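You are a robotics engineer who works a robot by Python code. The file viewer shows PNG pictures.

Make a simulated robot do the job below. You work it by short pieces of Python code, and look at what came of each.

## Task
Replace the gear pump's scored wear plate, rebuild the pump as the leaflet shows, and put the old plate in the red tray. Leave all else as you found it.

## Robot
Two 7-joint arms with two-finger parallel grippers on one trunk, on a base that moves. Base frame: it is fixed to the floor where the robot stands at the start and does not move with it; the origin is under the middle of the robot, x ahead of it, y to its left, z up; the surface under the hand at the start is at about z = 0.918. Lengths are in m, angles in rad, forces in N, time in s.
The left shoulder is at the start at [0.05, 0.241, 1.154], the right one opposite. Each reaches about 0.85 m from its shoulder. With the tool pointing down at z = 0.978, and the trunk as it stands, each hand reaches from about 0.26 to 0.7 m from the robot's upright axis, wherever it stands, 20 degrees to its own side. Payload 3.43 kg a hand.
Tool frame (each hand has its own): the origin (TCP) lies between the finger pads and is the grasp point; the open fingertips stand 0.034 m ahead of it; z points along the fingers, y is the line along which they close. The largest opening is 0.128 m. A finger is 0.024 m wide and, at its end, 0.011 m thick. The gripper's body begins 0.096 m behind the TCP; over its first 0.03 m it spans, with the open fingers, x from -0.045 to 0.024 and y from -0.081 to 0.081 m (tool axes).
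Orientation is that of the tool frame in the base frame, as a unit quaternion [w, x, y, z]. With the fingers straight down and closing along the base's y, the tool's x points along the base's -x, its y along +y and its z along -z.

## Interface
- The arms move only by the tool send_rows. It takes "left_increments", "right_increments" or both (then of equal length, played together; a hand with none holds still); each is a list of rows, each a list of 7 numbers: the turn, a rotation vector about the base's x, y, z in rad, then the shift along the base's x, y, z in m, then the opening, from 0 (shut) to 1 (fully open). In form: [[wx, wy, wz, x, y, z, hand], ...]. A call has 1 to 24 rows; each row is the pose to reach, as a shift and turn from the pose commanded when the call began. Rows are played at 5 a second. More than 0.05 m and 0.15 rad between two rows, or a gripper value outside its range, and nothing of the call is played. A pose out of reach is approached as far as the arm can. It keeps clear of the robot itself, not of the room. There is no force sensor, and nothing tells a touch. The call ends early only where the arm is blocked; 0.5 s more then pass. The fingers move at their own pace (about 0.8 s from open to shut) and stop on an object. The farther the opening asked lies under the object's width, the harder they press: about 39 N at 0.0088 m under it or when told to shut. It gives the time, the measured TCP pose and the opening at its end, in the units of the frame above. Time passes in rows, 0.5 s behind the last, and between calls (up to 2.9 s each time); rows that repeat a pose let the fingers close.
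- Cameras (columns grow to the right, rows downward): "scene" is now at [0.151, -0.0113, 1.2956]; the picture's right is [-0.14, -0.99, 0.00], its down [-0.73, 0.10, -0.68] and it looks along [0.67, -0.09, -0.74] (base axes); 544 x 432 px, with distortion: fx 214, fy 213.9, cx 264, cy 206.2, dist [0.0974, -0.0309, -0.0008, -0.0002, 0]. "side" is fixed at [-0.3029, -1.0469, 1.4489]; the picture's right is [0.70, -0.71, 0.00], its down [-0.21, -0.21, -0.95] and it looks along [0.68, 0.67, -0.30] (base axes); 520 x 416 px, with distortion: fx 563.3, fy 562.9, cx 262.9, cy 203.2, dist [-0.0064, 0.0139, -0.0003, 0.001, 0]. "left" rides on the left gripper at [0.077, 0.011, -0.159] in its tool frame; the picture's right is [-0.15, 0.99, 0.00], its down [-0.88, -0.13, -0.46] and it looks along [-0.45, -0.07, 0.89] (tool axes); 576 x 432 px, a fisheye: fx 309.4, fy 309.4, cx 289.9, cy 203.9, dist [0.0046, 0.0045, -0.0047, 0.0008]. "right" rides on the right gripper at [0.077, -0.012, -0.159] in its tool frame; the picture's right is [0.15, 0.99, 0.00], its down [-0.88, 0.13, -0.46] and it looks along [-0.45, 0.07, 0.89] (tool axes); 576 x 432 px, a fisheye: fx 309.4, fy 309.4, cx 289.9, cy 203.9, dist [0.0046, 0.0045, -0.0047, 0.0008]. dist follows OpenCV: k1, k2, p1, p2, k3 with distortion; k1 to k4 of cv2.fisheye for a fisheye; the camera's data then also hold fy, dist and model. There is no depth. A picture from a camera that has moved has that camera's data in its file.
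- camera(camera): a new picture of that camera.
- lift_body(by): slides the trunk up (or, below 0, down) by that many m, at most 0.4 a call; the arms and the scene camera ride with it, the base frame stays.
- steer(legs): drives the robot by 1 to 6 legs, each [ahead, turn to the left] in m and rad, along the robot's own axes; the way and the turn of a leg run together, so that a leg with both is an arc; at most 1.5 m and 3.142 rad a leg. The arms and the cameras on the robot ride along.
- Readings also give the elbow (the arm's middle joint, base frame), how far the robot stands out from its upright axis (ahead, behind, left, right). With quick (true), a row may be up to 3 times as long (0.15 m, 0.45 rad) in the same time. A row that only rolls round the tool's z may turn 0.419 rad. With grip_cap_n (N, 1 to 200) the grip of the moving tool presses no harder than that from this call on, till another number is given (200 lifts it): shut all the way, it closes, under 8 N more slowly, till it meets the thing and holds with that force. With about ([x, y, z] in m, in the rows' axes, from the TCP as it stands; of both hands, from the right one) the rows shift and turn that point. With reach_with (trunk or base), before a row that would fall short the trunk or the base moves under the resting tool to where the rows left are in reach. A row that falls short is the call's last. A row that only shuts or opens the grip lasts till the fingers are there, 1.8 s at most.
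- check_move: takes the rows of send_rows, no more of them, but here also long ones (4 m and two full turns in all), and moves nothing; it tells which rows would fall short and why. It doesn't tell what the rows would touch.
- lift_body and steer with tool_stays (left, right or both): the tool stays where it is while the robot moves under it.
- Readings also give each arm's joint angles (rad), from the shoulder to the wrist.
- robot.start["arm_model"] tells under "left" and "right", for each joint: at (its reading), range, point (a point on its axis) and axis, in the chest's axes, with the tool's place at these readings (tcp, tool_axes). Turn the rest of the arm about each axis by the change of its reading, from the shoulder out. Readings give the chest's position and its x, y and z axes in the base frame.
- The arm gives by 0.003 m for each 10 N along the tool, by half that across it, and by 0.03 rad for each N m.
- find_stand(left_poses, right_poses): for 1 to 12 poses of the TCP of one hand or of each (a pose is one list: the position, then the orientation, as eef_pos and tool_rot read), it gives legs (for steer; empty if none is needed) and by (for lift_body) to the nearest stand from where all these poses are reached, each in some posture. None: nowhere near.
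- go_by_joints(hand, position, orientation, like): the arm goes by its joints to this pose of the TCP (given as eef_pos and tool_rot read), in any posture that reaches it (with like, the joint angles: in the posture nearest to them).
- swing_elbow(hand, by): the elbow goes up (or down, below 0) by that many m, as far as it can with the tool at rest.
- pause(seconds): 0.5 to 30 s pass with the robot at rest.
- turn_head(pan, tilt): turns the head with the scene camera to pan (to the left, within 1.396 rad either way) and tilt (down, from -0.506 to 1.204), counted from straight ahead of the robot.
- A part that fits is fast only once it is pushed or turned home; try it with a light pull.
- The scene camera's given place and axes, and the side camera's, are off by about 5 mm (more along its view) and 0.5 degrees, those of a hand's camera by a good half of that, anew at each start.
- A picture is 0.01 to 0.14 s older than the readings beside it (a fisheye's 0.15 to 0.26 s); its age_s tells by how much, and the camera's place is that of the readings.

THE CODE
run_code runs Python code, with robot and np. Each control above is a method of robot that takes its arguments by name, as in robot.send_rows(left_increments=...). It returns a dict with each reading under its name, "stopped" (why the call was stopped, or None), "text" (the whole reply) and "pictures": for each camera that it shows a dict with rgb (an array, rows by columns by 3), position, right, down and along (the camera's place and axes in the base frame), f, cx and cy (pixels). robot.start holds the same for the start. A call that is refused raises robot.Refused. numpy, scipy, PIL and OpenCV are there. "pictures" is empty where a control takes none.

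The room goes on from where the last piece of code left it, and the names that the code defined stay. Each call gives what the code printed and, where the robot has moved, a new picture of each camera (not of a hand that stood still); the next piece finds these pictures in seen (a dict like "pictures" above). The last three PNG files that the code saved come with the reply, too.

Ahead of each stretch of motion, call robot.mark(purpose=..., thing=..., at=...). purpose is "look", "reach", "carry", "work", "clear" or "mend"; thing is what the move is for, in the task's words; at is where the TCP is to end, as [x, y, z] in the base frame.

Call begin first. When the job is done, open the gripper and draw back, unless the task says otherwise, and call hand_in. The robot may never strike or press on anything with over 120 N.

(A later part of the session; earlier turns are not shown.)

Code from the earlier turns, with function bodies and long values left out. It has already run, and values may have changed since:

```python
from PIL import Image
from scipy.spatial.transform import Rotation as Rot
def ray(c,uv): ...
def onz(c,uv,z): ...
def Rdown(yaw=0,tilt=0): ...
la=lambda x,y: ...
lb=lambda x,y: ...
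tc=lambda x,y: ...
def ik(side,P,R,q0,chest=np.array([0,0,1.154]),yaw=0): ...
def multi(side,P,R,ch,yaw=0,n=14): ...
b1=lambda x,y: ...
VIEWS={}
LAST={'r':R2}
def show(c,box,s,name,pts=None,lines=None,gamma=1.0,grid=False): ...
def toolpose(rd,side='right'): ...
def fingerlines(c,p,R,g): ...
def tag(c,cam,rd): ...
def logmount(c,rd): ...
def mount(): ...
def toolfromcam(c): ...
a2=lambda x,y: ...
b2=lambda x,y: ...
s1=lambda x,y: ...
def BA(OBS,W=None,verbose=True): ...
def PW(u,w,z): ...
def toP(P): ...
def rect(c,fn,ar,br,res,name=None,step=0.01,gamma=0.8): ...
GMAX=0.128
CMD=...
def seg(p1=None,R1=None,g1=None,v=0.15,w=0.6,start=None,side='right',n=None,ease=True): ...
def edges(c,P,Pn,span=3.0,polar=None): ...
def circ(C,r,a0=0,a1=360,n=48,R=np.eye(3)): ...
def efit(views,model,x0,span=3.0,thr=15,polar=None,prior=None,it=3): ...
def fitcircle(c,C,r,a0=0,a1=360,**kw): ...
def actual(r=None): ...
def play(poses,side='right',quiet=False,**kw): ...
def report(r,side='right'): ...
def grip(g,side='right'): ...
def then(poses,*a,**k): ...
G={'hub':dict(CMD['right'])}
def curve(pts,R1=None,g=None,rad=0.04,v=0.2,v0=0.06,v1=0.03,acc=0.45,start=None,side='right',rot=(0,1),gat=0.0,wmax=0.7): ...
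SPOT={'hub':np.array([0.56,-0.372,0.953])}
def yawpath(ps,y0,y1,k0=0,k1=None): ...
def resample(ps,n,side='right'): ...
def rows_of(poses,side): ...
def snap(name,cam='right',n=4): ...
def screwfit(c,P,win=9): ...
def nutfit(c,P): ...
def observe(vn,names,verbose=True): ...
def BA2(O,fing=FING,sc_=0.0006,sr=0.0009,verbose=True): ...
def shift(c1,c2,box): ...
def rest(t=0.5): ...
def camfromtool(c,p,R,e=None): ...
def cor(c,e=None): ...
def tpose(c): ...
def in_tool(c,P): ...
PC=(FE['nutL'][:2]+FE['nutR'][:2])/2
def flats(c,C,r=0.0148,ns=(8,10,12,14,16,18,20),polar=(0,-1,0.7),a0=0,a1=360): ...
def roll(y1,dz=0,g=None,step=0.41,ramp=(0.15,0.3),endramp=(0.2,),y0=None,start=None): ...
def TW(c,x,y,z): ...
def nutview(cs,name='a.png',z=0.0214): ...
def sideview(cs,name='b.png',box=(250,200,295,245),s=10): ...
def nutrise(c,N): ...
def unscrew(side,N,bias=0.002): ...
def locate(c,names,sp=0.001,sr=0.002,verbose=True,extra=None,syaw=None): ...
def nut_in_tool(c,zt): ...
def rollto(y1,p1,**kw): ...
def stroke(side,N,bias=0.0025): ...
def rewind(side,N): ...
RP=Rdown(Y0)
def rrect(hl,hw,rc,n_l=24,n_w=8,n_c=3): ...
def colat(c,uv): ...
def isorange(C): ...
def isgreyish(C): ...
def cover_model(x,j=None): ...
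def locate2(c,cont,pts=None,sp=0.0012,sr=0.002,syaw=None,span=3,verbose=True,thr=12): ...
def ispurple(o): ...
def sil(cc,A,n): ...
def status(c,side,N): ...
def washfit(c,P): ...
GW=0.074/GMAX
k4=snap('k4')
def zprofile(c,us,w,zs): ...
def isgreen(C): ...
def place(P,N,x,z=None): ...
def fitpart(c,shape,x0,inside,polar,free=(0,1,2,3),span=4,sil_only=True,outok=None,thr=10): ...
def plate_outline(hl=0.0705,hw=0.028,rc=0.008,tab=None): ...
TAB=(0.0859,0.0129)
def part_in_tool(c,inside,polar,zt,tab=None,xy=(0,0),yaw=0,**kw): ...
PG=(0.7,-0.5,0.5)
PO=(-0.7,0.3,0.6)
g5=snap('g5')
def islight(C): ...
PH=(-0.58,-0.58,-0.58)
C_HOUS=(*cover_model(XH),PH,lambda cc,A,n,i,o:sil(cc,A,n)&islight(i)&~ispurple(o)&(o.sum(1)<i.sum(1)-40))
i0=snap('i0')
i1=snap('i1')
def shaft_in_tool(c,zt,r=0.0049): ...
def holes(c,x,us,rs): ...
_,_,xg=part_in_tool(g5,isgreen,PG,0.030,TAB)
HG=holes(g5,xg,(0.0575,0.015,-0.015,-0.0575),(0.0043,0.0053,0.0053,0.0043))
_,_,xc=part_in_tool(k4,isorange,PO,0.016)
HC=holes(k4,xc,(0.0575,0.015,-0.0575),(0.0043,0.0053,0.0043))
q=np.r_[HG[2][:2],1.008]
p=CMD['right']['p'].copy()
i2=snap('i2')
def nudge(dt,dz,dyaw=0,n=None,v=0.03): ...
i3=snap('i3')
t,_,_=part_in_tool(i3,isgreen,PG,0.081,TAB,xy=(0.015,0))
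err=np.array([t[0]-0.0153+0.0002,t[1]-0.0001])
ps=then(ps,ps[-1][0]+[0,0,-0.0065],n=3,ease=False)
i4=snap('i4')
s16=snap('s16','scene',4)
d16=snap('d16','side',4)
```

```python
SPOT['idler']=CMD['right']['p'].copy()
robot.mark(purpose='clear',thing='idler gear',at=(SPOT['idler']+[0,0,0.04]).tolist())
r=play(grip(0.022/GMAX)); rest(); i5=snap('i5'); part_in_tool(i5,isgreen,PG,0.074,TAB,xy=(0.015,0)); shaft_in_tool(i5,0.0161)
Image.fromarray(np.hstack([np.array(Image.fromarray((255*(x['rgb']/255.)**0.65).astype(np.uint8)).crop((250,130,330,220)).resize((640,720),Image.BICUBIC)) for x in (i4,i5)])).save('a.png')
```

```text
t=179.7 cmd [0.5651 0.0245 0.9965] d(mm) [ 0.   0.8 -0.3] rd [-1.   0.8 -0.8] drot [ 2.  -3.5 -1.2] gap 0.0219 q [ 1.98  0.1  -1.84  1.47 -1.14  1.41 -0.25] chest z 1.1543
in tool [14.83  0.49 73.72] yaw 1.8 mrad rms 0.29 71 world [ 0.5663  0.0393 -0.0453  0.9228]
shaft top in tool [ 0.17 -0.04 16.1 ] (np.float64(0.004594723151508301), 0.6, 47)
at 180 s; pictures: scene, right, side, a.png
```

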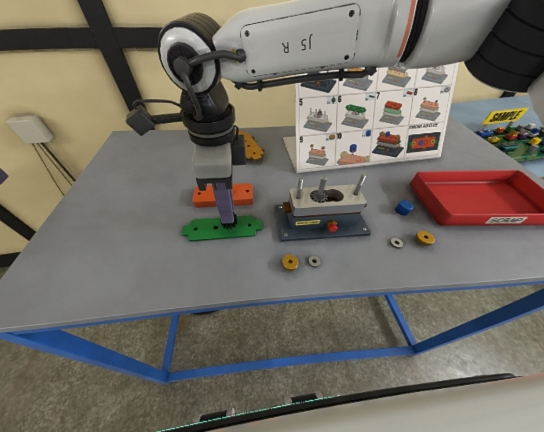

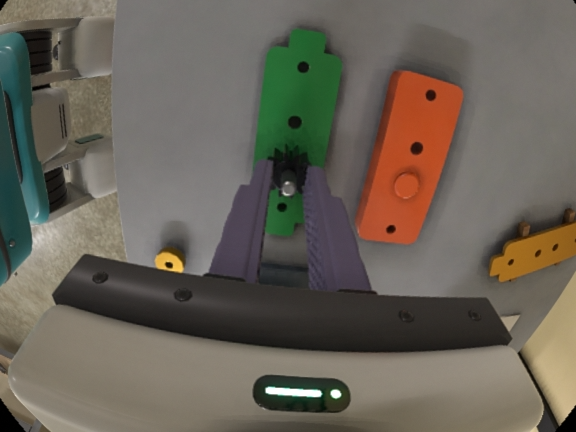

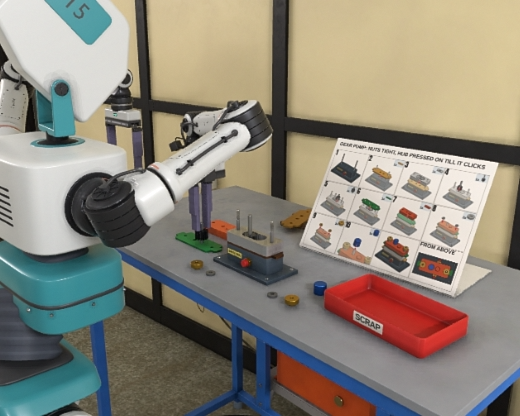

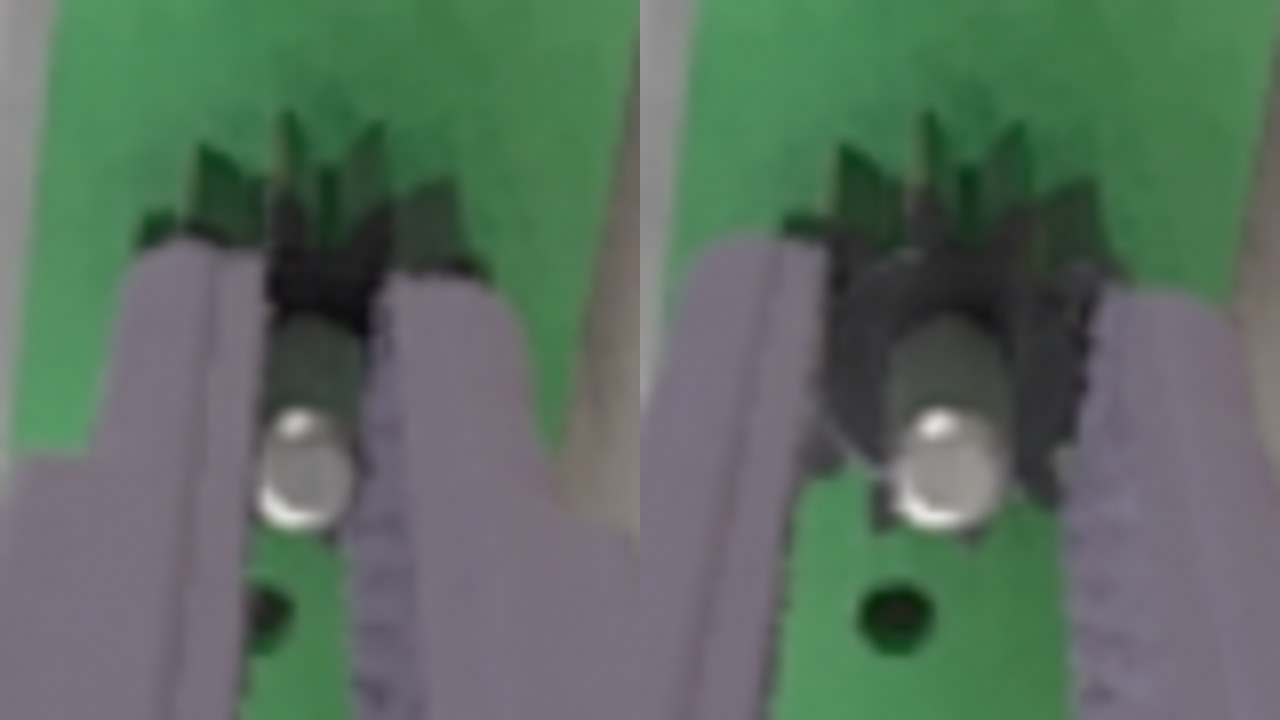

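```python
GI=PW(-0.0152,0,0)[:2]; GD=PW(0.0152,0,0)[:2]
p=CMD['right']['p'].copy()
robot.mark(purpose='reach',thing='drive gear',at=[GD[0],GD[1],1.0345])
r=play(curve([[p[0],p[1],1.105],[GD[0],GD[1],1.105],[GD[0],GD[1],1.05]],rad=[0.05,0.025],v1=0.015,g=0.026/GMAX,gat=0.3)); rest()
j0=snap('j0'); d=locate2(j0,[C_HOUS],pts=['FL','BL'])
p=CMD['right']['p']-d[:3]*0.7; p[2]=1.0345
play(seg(p,v=0.05),quiet=True); r=play(grip(0)); j1=snap('j1'); locate2(j1,[C_HOUS],pts=['FL','BL']); G['drive']=dict(CMD['right']); print('axis in tool',in_tool(j1,np.r_[GD,0.96])*1000); shaft_in_tool(j1,-0.0095)
assert 0.007<r['right_finger_gap']<0.011
q=np.r_[HC[1][:2],1.023]
robot.mark(purpose='carry',thing='drive gear',at=[q[0],q[1],0.999])
ps=seg(p+[0,0,0.05],v=0.06,ease=False)
ps+=curve([[p[0],p[1],1.155],[q[0],q[1],1.155],q],rad=[0.025,0.06],v=0.18,v1=0.012,start=ps[-1])
r=play(ps); rest()
j2=snap('j2'); t,_,_=part_in_tool(j2,isorange,PO,0.085,xy=(-0.015,0)); shaft_in_tool(j2,-0.0095)
Image.fromarray(np.hstack([np.array(Image.fromarray((255*(x['rgb']/255.)**0.65).astype(np.uint8)).crop((230,60,350,260)).resize((600,1000),Image.BICUBIC)) for x in (j1,j2)])).save('a.png')
```

```text
t=182.7 cmd [ 0.5594 -0.1617  1.05  ] d(mm) [-0.8  0.4  0.8] rd [-0.5 -0.2  0.6] drot [ 2.4 -2.5 -1.7] gap 0.0261 q [ 2.11  0.66 -1.84  1.78 -1.14  1.56 -0.46] chest z 1.1538
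pose-cmd [-1.2 -0.2  0.3  0.2 -4.4 -1.3] sd [0.2 0.2 0.2 1.9 2.1 1.5] n [30] rms 0.51 pose [ 0.5581 -0.1619  1.0503]
t=184.8 cmd [ 0.5602 -0.1616  1.0345] d(mm) [-0.4  0.2 -0.8] rd [-1.3  0.7  0.2] drot [ 3.5 -1.6 -1. ] gap 0.0094 q [ 2.08  0.66 -1.85  1.79 -1.17  1.53 -0.45] chest z 1.1538
pose-cmd [-0.4  0.4 -0.3 -0.4 -1.5 -2.5] sd [0.1 0.2 0.4 2.  1.9 1.8] n [18] rms 0.52 pose [ 0.5598 -0.1612  1.0342]
axis in tool [-0.5541 -0.5635 74.1653]
shaft top in tool [-1.34  0.04 -9.5 ] (np.float64(0.0038403671849111774), 0.8, 49)
t=189.1 cmd [0.6608 0.0506 1.023 ] d(mm) [ 1.7 -0.7  2.2] rd [ 0.5 -0.6  1.3] drot [ 0.4 -1.8 -1.4] gap 0.0094 q [ 1.9  -0.16 -1.82  0.78 -1.13  1.59 -0.62] chest z 1.1527
in tool [-15.48  -0.56  85.72] yaw -6.3 mrad rms 0.12 40 world [ 0.6595  0.0351 -0.0534  0.9373]
shaft top in tool [-1.31  0.01 -9.5 ] (np.float64(0.0037647743819358625), 0.9, 46)
at 190 s; pictures: scene, right, side, a.png
```

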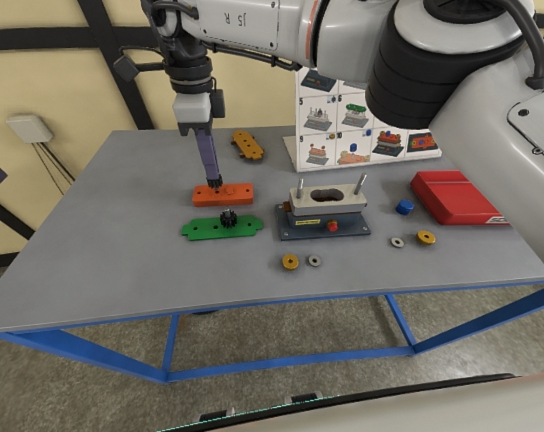

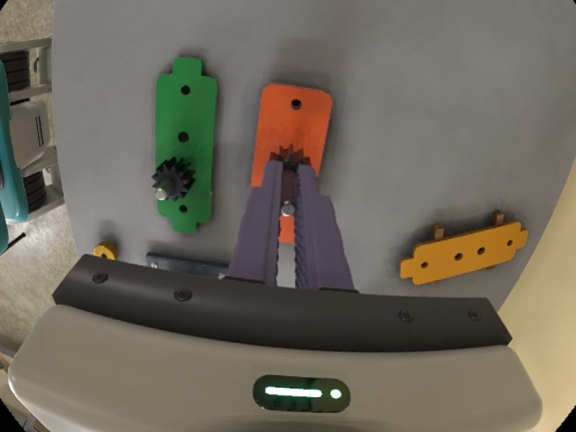

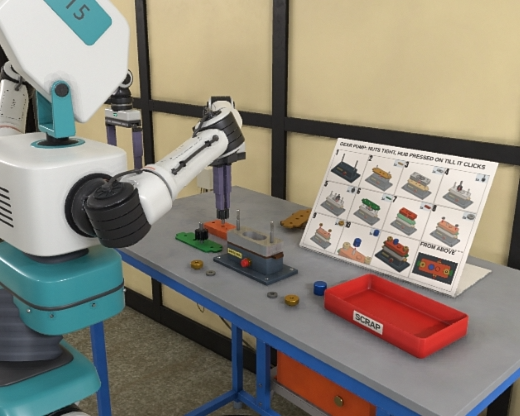

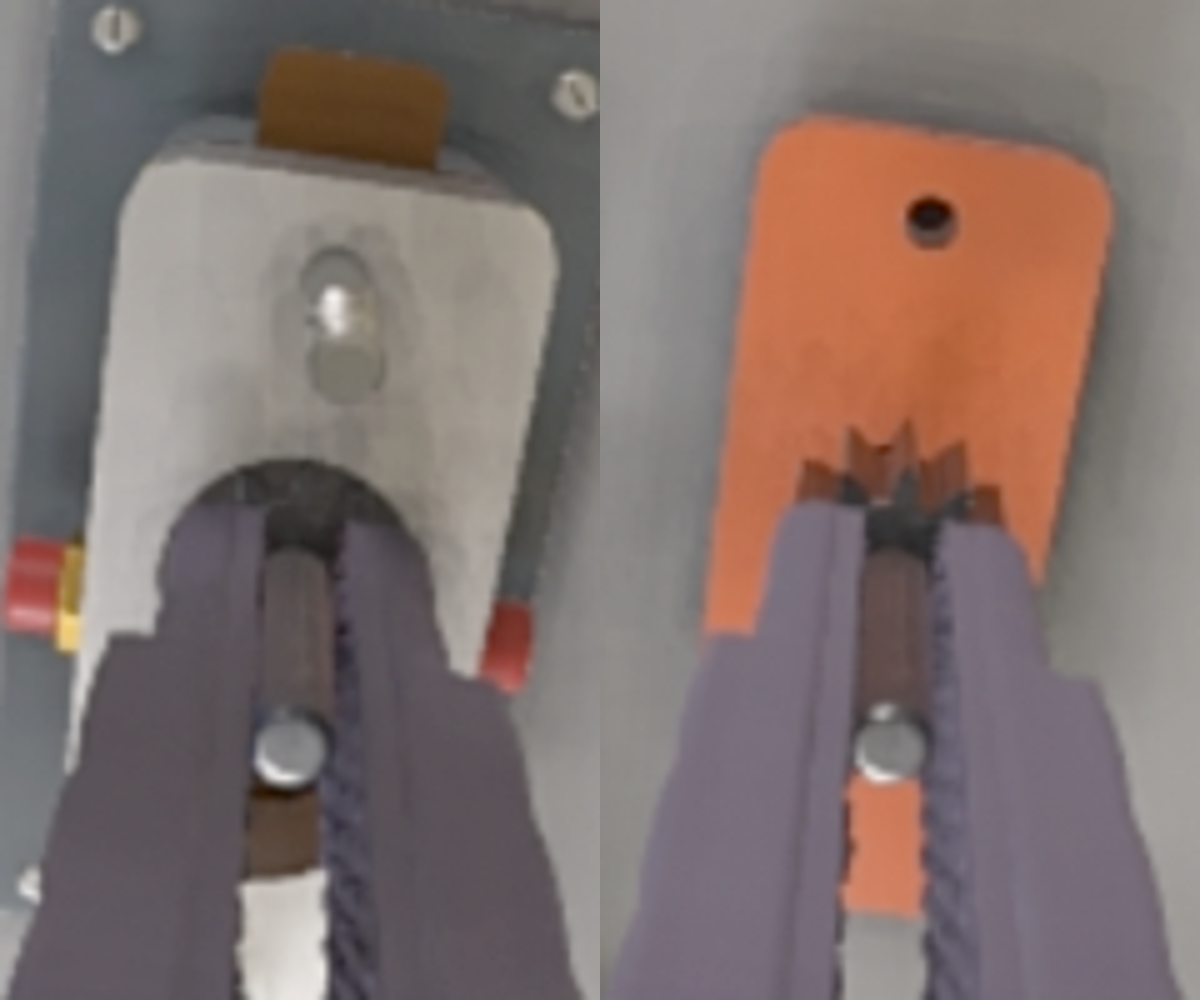

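```python
ps=nudge((0.0002,-0.0003),-0.005,n=1); ps=then(ps,ps[-1][0]+[0,0,-0.005],n=2,ease=False); ps=then(ps,ps[-1][0]+[0,0,-0.0145],n=3)
r=play(ps); j3=snap('j3'); t,_,_=part_in_tool(j3,isorange,PO,0.062,xy=(-0.015,0)); shaft_in_tool(j3,-0.0095)
if t[2]<0.0625:
    SPOT['drive']=CMD['right']['p'].copy()
    robot.mark(purpose='clear',thing='drive gear',at=(SPOT['drive']+[0,0,0.06]).tolist())
    r=play(grip(0.024/GMAX),quiet=True); j4=snap('j4'); shaft_in_tool(j4,-0.0095)
    p=CMD['right']['p'].copy()
    robot.mark(purpose='reach',thing='housing',at=[PC[0],PC[1],1.012])
    r=play(curve([[p[0],p[1],1.105],[PC[0],PC[1],1.105],[PC[0],PC[1],1.04]],rad=[0.04,0.03],v1=0.015,g=GW,gat=0.3)); rest()
    u0=snap('u0'); d=locate2(u0,[C_HOUS],pts=['FL','BL']); show(u0,(190,20,390,300),4,'b.png',gamma=0.8)
    show(j4,(190,20,390,300),3,'a.png',gamma=0.8)
```

```text
t=191.2 cmd [0.6605 0.0508 0.9985] d(mm) [-0.6  0.4  1.8] rd [0.4 0.2 0.7] drot [ 0.7 -3.9 -1.1] gap 0.0094 q [ 1.86 -0.14 -1.84  0.83 -1.15  1.54 -0.6 ] chest z 1.1527
in tool [-15.72   0.42  61.65] yaw -4.5 mrad rms 0.13 38 world [ 0.6602  0.0351 -0.0516  0.9368]
shaft top in tool [-1.29 -0.03 -9.5 ] (np.float64(0.003751332957652976), 0.91, 47)
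shaft top in tool [-1.    0.77 -9.5 ] (np.float64(0.004868182349376724), 0.5, 35)
t=194.5 cmd [ 0.5586 -0.1769  1.04  ] d(mm) [ 1.   1.5 -1.3] rd [-0.8  1.3  0. ] drot [1.9 3.4 1.8] gap 0.0744 q [ 2.09  0.7  -1.85  1.8  -1.17  1.55 -0.48] chest z 1.1533
pose-cmd [-0.2  0.8 -0.8 -0.2  1.1  0.3] sd [0.1 0.2 0.2 1.9 1.7 0.8] n [63] rms 0.49 pose [ 0.5584 -0.1761  1.0392]
at 195 s; pictures: scene, right, side, b.png, a.png
```

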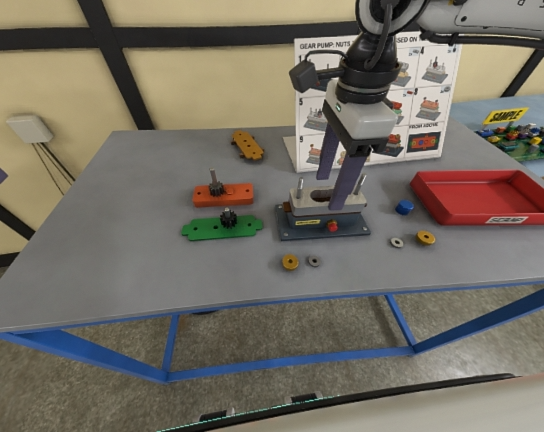

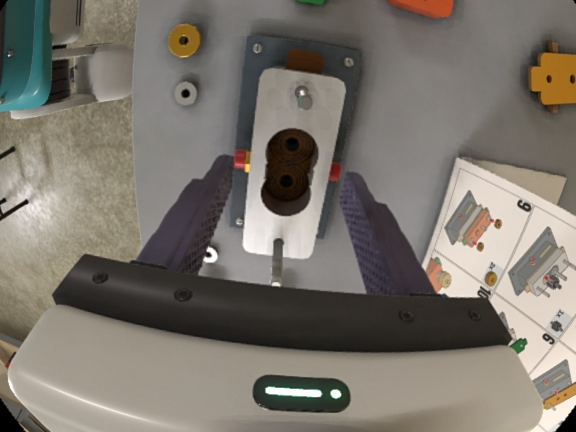

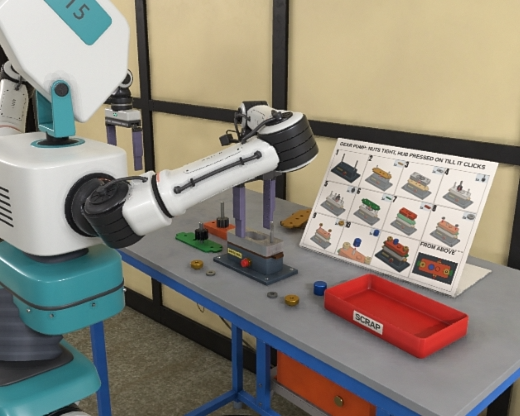

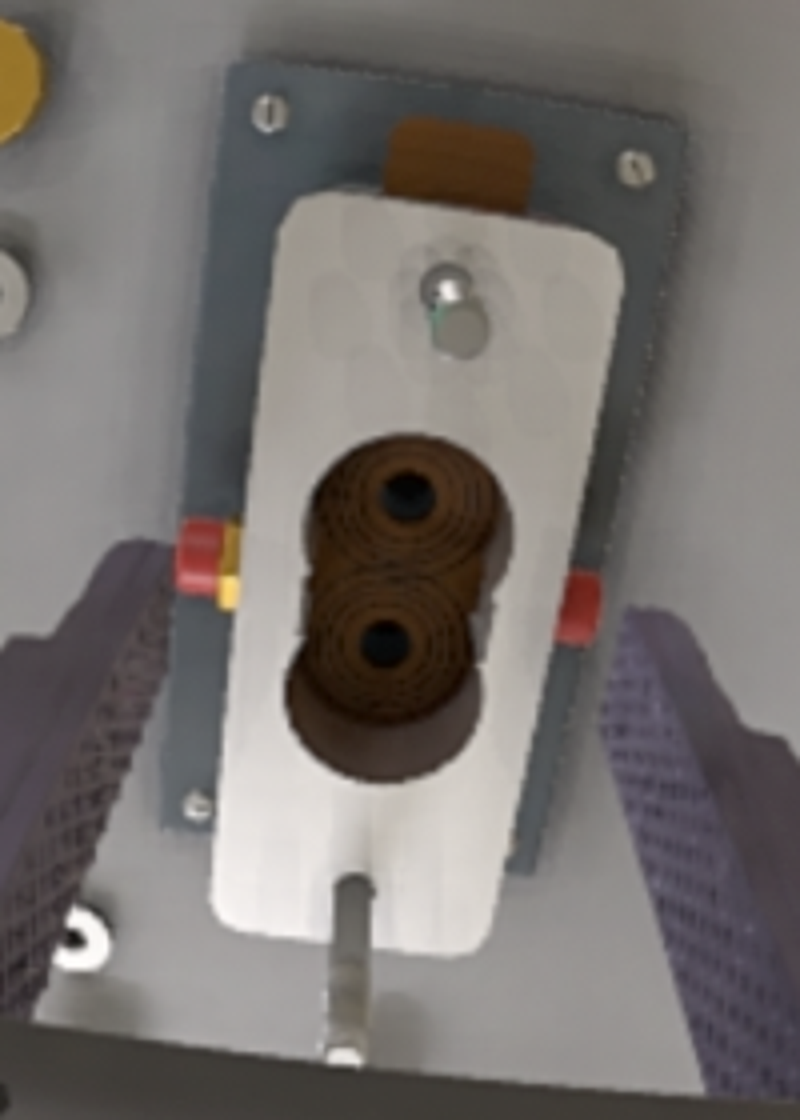

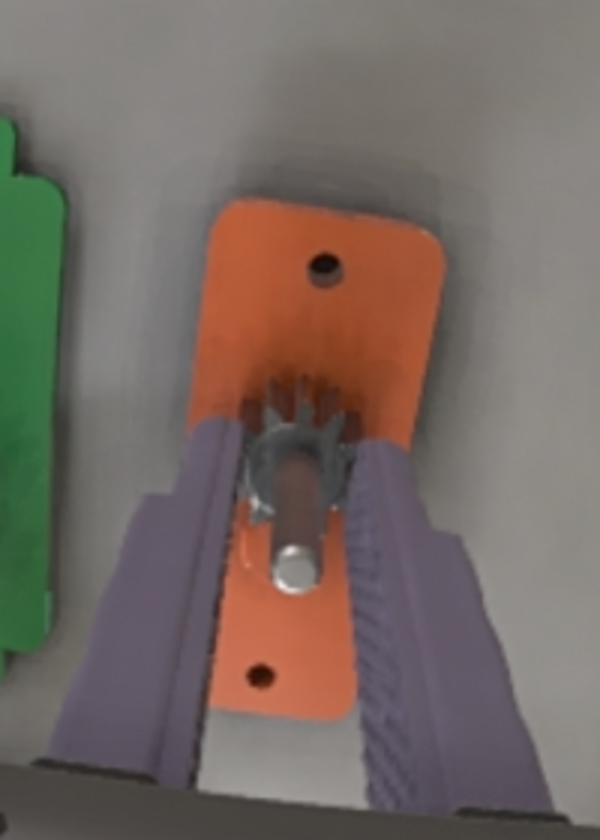

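```python
p=np.array([PC[0]+0.0001,PC[1]-0.0005,1.0125])
play(seg(p,v=0.06),quiet=True); r=play(grip(0)); u1=snap('u1'); locate2(u1,[C_HOUS],pts=['FL','BL']); G['housing']=dict(CMD['right'])
SPOT['housing']=np.array([0.472,0.04,0.9572]); q=SPOT['housing']
robot.mark(purpose='carry',thing='housing',at=q.tolist())
r=play(seg(p+[0,0,0.086],v=0.055)); u2=snap('u2')
assert r['right_finger_gap']>0.053 and abs(LAST['act'][0][2]-CMD['right']['p'][2])<0.004
p=CMD['right']['p'].copy()
ps=curve([[p[0],p[1],1.114],[q[0]-0.005,q[1],1.114],[q[0],q[1],1.03],q+[0,0,0.004]],rad=[0.012,0.05,0.02],v=0.18)
r=play(then(ps,q,n=1)); u3=snap('u3')
robot.mark(purpose='clear',thing='housing',at=(q+[0,0,0.04]).tolist())
play(grip(GW),quiet=True); u4=snap('u4')
robot.mark(purpose='reach',thing='old wear plate',at=[PC[0],PC[1],1.003])
r=play(curve([[q[0],q[1],1.105],[PC[0],PC[1],1.105],[PC[0],PC[1],1.018]],rad=[0.05,0.02],v1=0.015)); rest()
o0=snap('o0'); show(o0,(190,20,390,300),4,'b.png',gamma=0.7); show(u4,(190,20,390,300),3,'a.png',gamma=0.8)
```

```text
t=197.4 cmd [ 0.5587 -0.1774  1.0125] d(mm) [ 1.   0.7 -1. ] rd [0.4 1.2 0.8] drot [2.5 3.1 1. ] gap 0.0556 q [ 2.06  0.7  -1.9   1.83 -1.21  1.49 -0.48] chest z 1.1535
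pose-cmd [-0.1  0.6 -1.  -0.5  0.3 -0.9] sd [0.1 0.2 0.2 1.9 1.6 0.9] n [40] rms 0.54 pose [ 0.5587 -0.1768  1.0115]
t=199.7 cmd [ 0.5587 -0.1774  1.0985] d(mm) [ 0.5 -1.8 -0.3] rd [ 0.2  0.7 -0.8] drot [1.9 2.2 1.5] gap 0.0556 q [ 2.17  0.67 -1.79  1.7  -1.08  1.67 -0.52] chest z 1.1535
t=202.8 cmd [0.472  0.04   0.9572] d(mm) [ 0.6 -1.7 -0.3] rd [ 0.6 -1.3 -0.9] drot [0.9 3.9 1.8] gap 0.0556 q [ 2.05  0.07 -1.9   1.79 -1.14  1.21  0.04] chest z 1.1546
t=206.8 cmd [ 0.5586 -0.1769  1.018 ] d(mm) [-0.2  0.4 -1.7] rd [-0.   1.3 -0.8] drot [ 0.8  4.9 -0.6] gap 0.0734 q [ 2.06  0.7  -1.88  1.83 -1.2   1.5  -0.47] chest z 1.1551
at 207 s; pictures: scene, right, side, b.png, a.png
```

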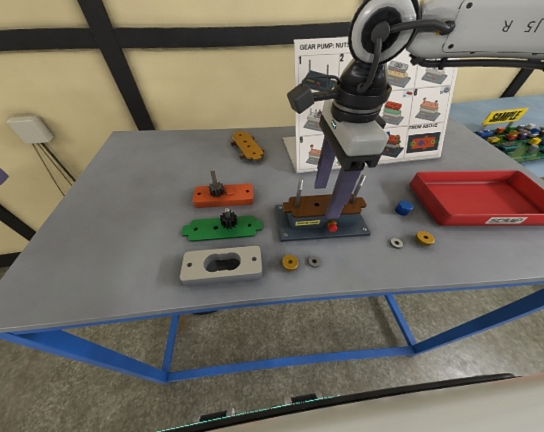

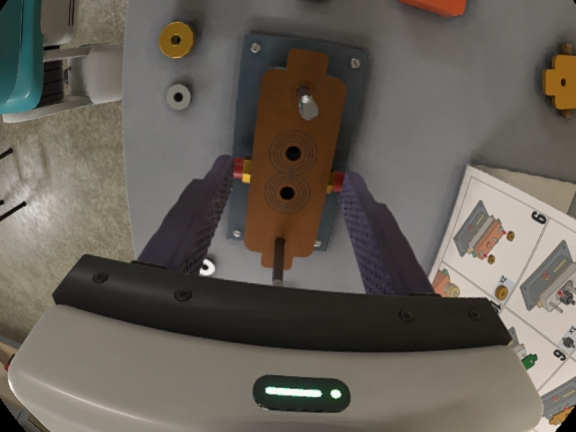

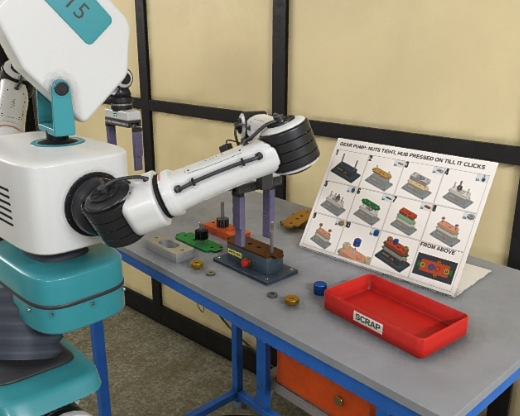

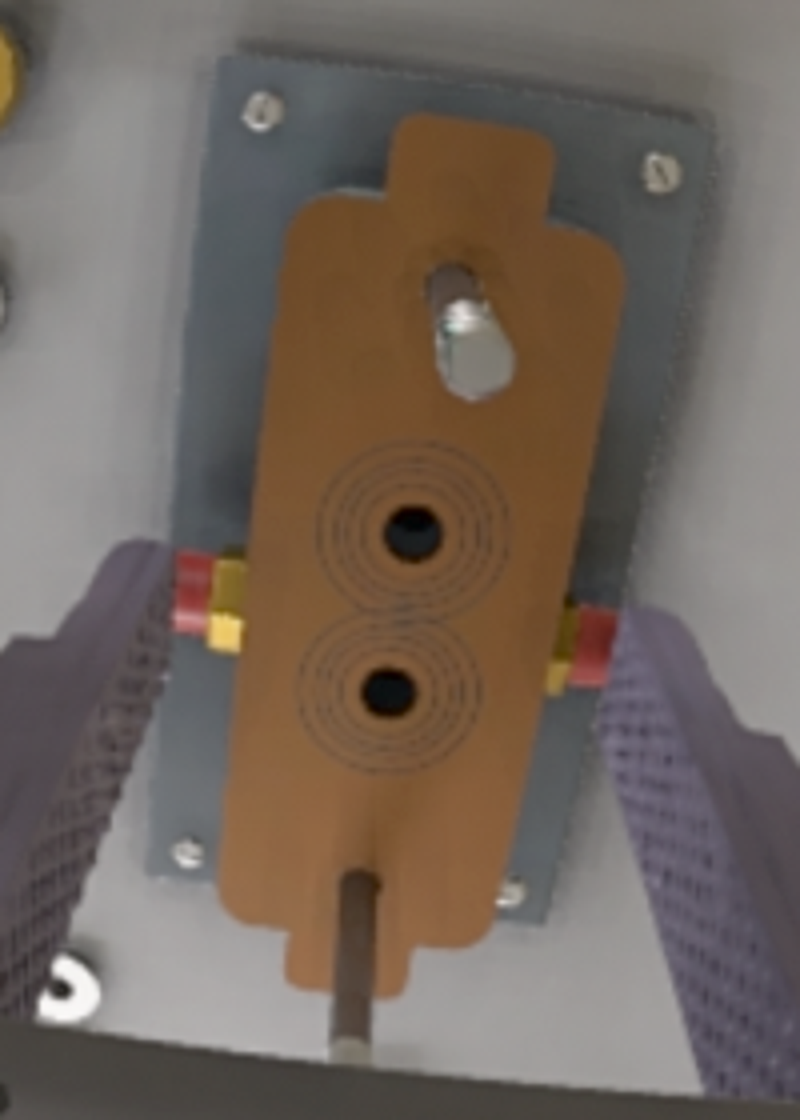

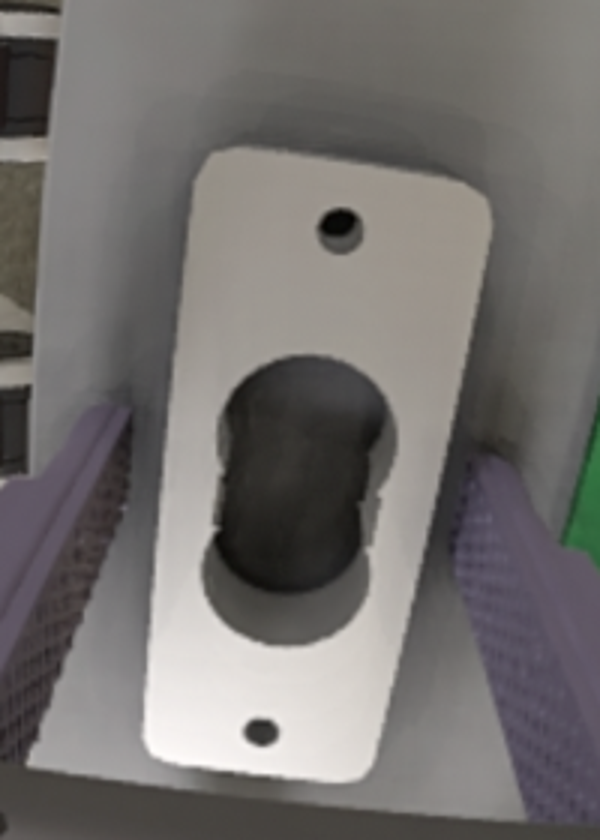

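```python
def isbrown(C): return (C[:,0]>1.3*C[:,1])&(C[:,0]>1.7*C[:,2])&(C[:,1]>1.15*C[:,2])
PB=(-0.7,0,0.7)
locate(o0,['FL','BL','FR'])
t,yw,xo=part_in_tool(o0,isbrown,PB,0.044,TAB); holes(o0,xo,(0.0152,-0.0152),(0.0053,0.0053))
ps=nudge(t[:2]*0.7,-(t[2]-0.0302)+0.002,v=0.04); ps=then(ps,ps[-1][0]+[0,0,-0.002],n=1)
play(ps); o1=snap('o1'); t,_,_=part_in_tool(o1,isbrown,PB,0.030,TAB)
assert 0.0294<t[2]<0.0316
r=play(grip(0)); o2=snap('o2'); part_in_tool(o2,isbrown,PB,0.030,TAB); G['old']=dict(CMD['right'])
p=CMD['right']['p'].copy()
robot.mark(purpose='carry',thing='old wear plate',at=[0.565,-0.545,0.957])
r=play(seg(p+[0,0,0.088],v=0.05)); o3=snap('o3'); part_in_tool(o3,isbrown,PB,0.030,TAB)
show(o3,(190,20,390,300),4,'b.png',gamma=0.8)
```

```text
pose-cmd [-1.3  1.2 -1.  -1.9  1.   0.8] sd [0.2 0.2 0.3 2.1 2.1 0.9] res [ 0.3  0.1 -0.2 -0.2 -0.1  0.1]
in tool [-1.03  1.3  45.14] yaw 1.0 mrad rms 0.18 88 world [ 0.5586 -0.1769 -0.0452  0.9719]
hole u=15.2 off [-0.06  0.02] r 5.27 (0.11, 48)
hole u=-15.2 off [-0.   -0.09] r 5.22 (0.11, 48)
t=208.2 cmd [ 0.5595 -0.1777  1.0031] d(mm) [-0.2 -0.9  0.1] rd [0.2 0.3 0.3] drot [0.2 2.7 1.6] gap 0.0734 q [ 2.04  0.71 -1.89  1.84 -1.23  1.48 -0.47] chest z 1.1551
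in tool [ 0.23  0.32 32.09] yaw 0.9 mrad rms 0.19 88 world [ 0.5599 -0.1774 -0.0461  0.971 ]
Traceback (most recent call last):
  File "code66", line 8, in <module>
    assert 0.0294<t[2]<0.0316
           ^^^^^^^^^^^^^^^^^^
AssertionError
at 208 s; pictures: scene, right, side
```

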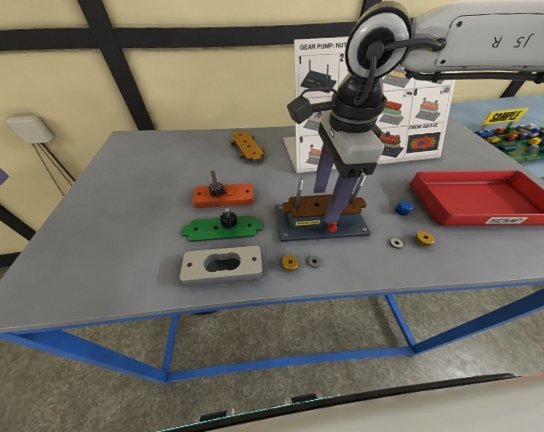

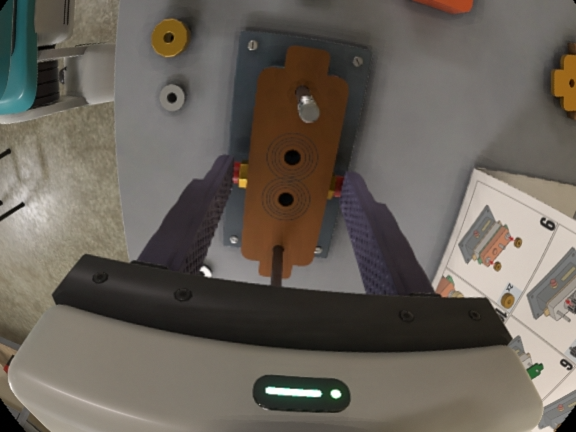

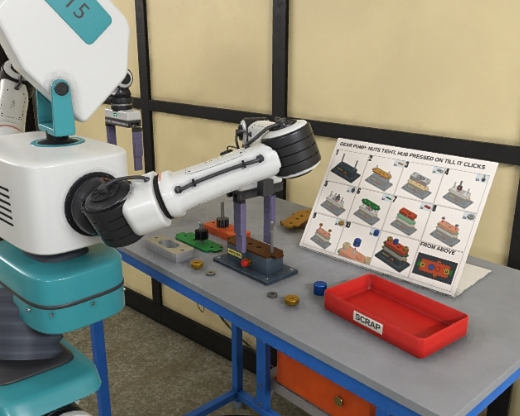

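```python
play(nudge((0,0),-0.001,n=1),quiet=True)
r=play(grip(0)); o2=snap('o2'); t,_,_=part_in_tool(o2,isbrown,PB,0.030,TAB); G['old']=dict(CMD['right'])
assert 0.0288<t[2]<0.0318
p=CMD['right']['p'].copy()
robot.mark(purpose='carry',thing='old wear plate',at=[0.565,-0.545,0.957])
r=play(seg(p+[0,0,0.090],v=0.05)); rest(); o3=snap('o3'); part_in_tool(o3,isbrown,PB,0.030,TAB)
show(o3,(190,20,390,300),4,'b.png',gamma=0.8)
# tray from earlier views
for nm,uvs in (('v1',[(69,84),(222,106),(203,200),(67,168)]),('v0',[(76,157),(217,186),(204,266),(77,229)])):
    print(nm,onz(cor(VIEWS[nm]),uvs,0.953))
```

```text
t=209.8 cmd [ 0.5595 -0.1777  1.0021] d(mm) [-0.9  0.1 -0.7] rd [-0.3  0.1  0. ] drot [2.1 5.1 1.5] gap 0.0558 q [ 2.04  0.71 -1.89  1.84 -1.23  1.47 -0.47] chest z 1.1551
in tool [ 0.37  0.08 29.6 ] yaw 0.8 mrad rms 0.19 89 world [ 0.5596 -0.1773 -0.0463  0.9725]
t=212.6 cmd [ 0.5595 -0.1777  1.0921] d(mm) [ 0.4 -0.  -0.7] rd [ 0.1  0.8 -1.2] drot [0.3 1.8 1.3] gap 0.0558 q [ 2.17  0.67 -1.81  1.72 -1.09  1.65 -0.52] chest z 1.1542
in tool [ 0.18  0.07 29.97] yaw 1.2 mrad rms 0.22 92 world [ 0.5596 -0.1775 -0.0458  1.0621]
v1 [[ 0.4826 -0.6578  0.953 ]
 [ 0.5052 -0.4147  0.953 ]
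 [ 0.6444 -0.4347  0.953 ]
 [ 0.6188 -0.6763  0.953 ]]
v0 [[ 0.4761 -0.6527  0.953 ]
 [ 0.4968 -0.4138  0.953 ]
 [ 0.6455 -0.4325  0.953 ]
 [ 0.6144 -0.6781  0.953 ]]
at 213 s; pictures: scene, right, side, b.png
```

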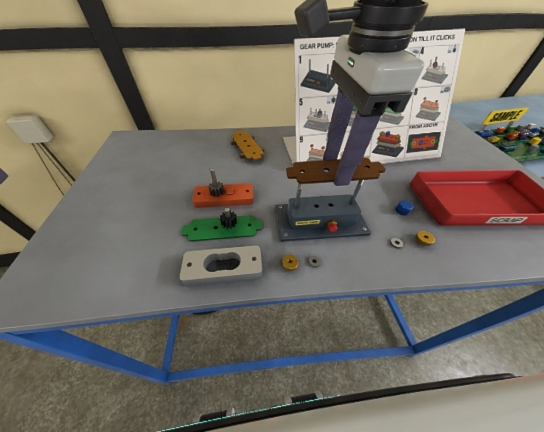

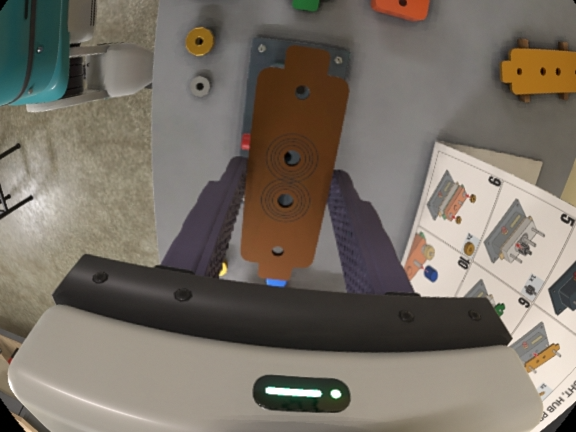

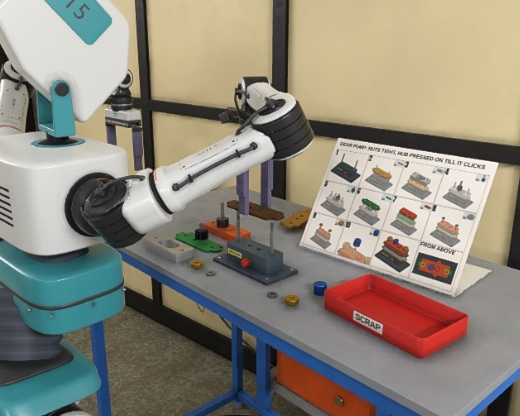

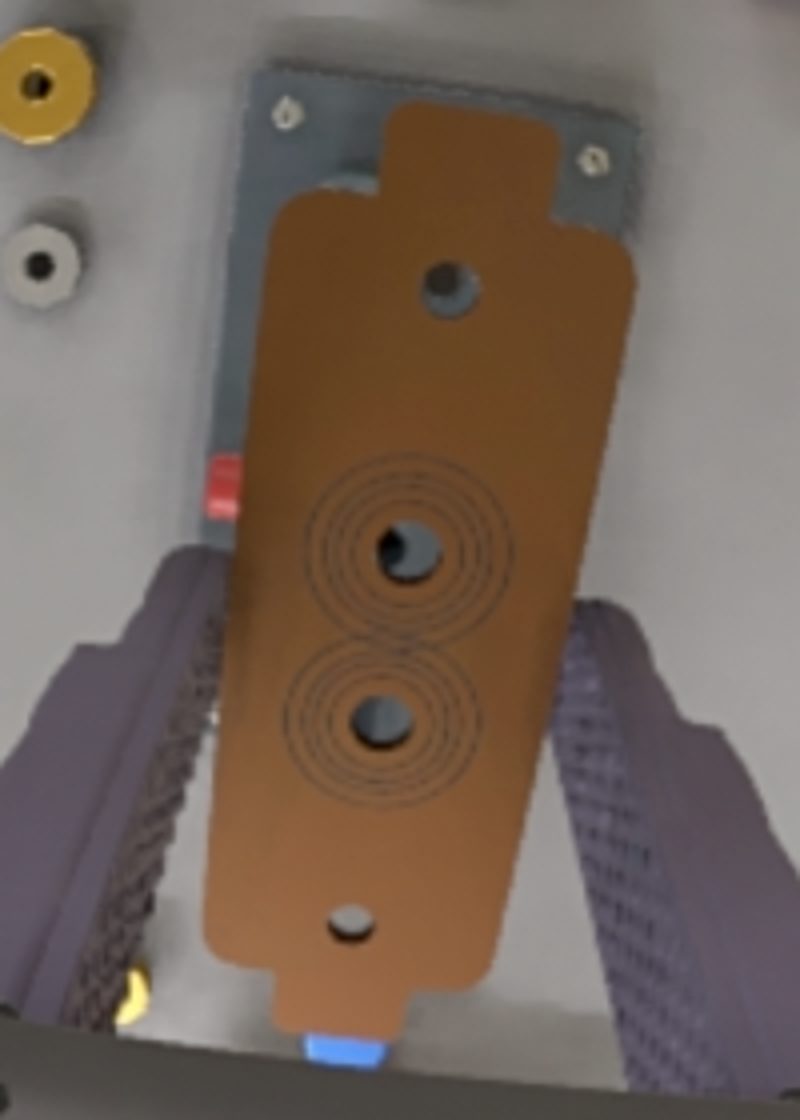

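```python
q=np.array([0.562,-0.545,0.9565]); p=CMD['right']['p'].copy(); RT=Rdown(-np.pi/2-0.10)
ps=curve([[p[0],p[1],1.108],[q[0],q[1],1.108],q+[0,0,0.004]],R1=RT,rad=[0.012,0.09],v=0.2)
r=play(then(ps,q,n=1)); o4=snap('o4'); part_in_tool(o4,lambda C:isbrown(C)&(C[:,0]<2.6*C[:,1]),(0.2,-0.9,0.2),0.030,TAB)
show(o4,(130,0,450,300),3,'b.png',gamma=0.8)
```

```text
t=216.6 cmd [ 0.562  -0.545   0.9565] d(mm) [-1.3 -0.1 -2.3] rd [-0.3 -0.1 -0.5] drot [0.4 0.  2.4] gap 0.0558 q [ 2.    1.32 -2.    1.39 -1.47  1.58 -1.43] chest z 1.1561
in tool [ 0.42  0.07 29.21] yaw 0.9 mrad rms 0.23 74 world [ 0.5621 -0.5446 -0.0991  0.9273]
at 217 s; pictures: scene, right, side, b.png
```

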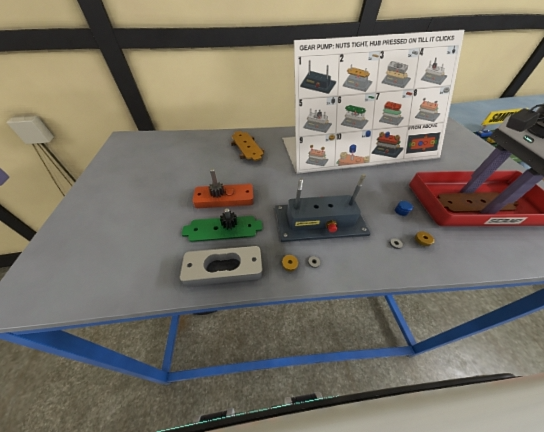

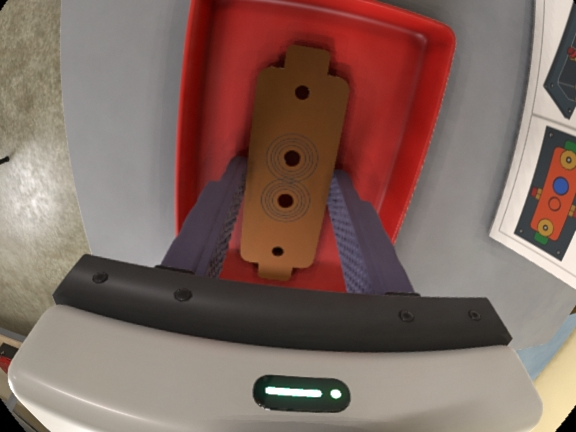

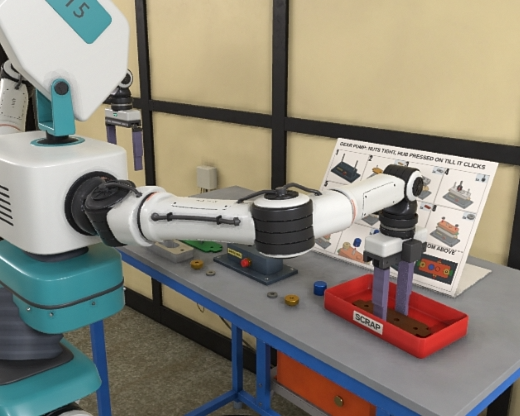

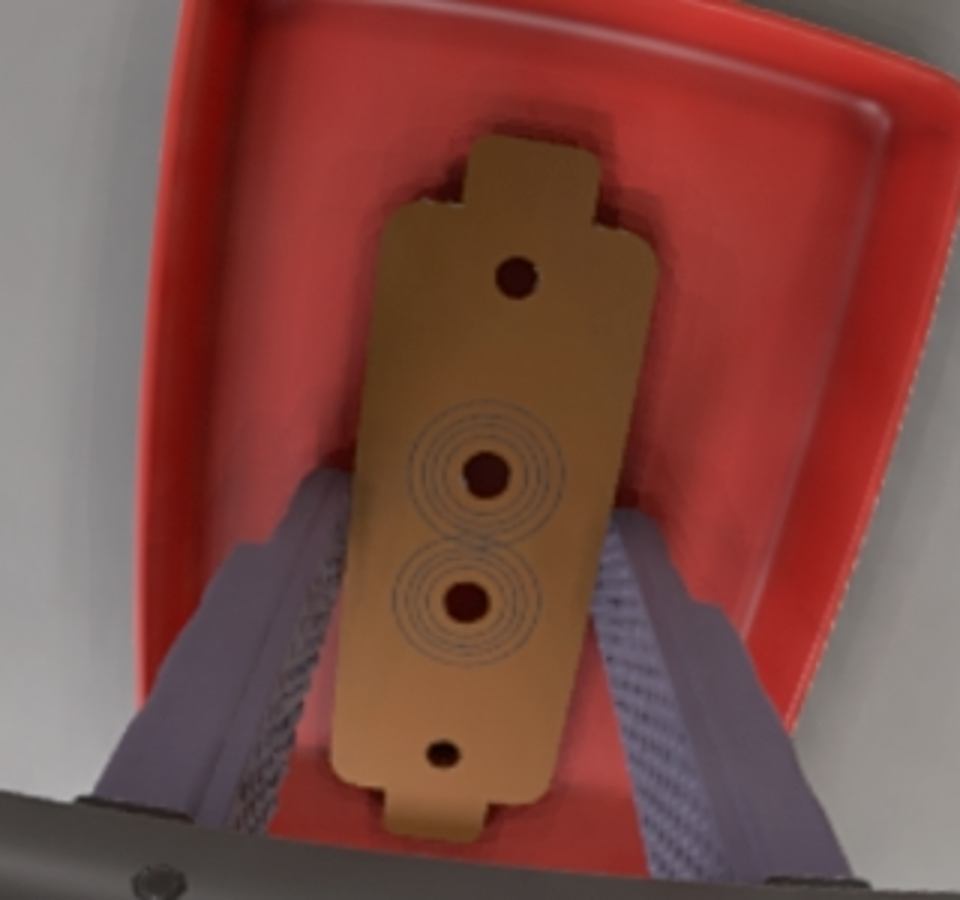

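```python
c0=camfromtool(o4,np.zeros(3),np.eye(3))
def onx(uv,x):
    d=ray(c0,uv); return c0['position']+d*(x-c0['position'][0])/d[0]
for nm,uv in [('railTL',(82,254)),('railBL',(53,298)),('railTR',(487,298)),('railBR',(511,341)),('bodyL',(9,378)),('bodyL2',(45,312)),('bodyR',(543,408)),('bodyR2',(518,352)),('bodyLb',(25,415))]:
    print(nm,[onx(uv,x).round(3) for x in (0.024,0.03)])
def isgold(C): return (C[:,0]>1.2*C[:,1])&(C[:,0]>2.2*C[:,2])&(C[:,1]>1.5*C[:,2])&(C[:,0]>90)
for nm in ('j2','v2','i2'):
    c_=VIEWS[nm]; print(nm,fitpart(c_,lambda x:plate_outline(tab=TAB),[0.8745,-0.044,0.29-np.pi/2,0.936],isgold,(-0.6,-0.2,0.7),span=5))
show(VIEWS['j2'],(385,195,545,300),8,'a.png',gamma=0.7)
show(VIEWS['w3'],(400,170,576,340),6,'b.png',gamma=0.8)
show(VIEWS['i1'],(400,100,576,270),6,'c.png',gamma=0.8)
```

```text
railTL [array([ 0.024, -0.061, -0.1  ]), array([ 0.03 , -0.056, -0.107])]
railBL [array([ 0.024, -0.06 , -0.118]), array([ 0.03 , -0.054, -0.123])]
railTR [array([ 0.024,  0.061, -0.1  ]), array([ 0.03 ,  0.053, -0.106])]
railBR [array([ 0.024,  0.06 , -0.118]), array([ 0.03 ,  0.052, -0.123])]
bodyL [array([ 0.024, -0.057, -0.142]), array([ 0.03 , -0.052, -0.144])]
bodyL2 [array([ 0.024, -0.059, -0.123]), array([ 0.03 , -0.054, -0.127])]
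bodyR [array([ 0.024,  0.058, -0.141]), array([ 0.03 ,  0.05 , -0.143])]
bodyR2 [array([ 0.024,  0.06 , -0.122]), array([ 0.03 ,  0.052, -0.126])]
bodyLb [array([ 0.024, -0.05 , -0.148]), array([ 0.03 , -0.045, -0.149])]
j2 (array([ 0.8753, -0.0396, -1.2731,  0.9335]), 0.13, 53)
v2 (array([ 0.88  , -0.0411, -1.2755,  0.9313]), 0.09, 54)
i2 (array([ 0.8801, -0.0425, -1.2735,  0.9328]), 0.18, 42)
at 217 s; pictures: a.png, b.png, c.png
```

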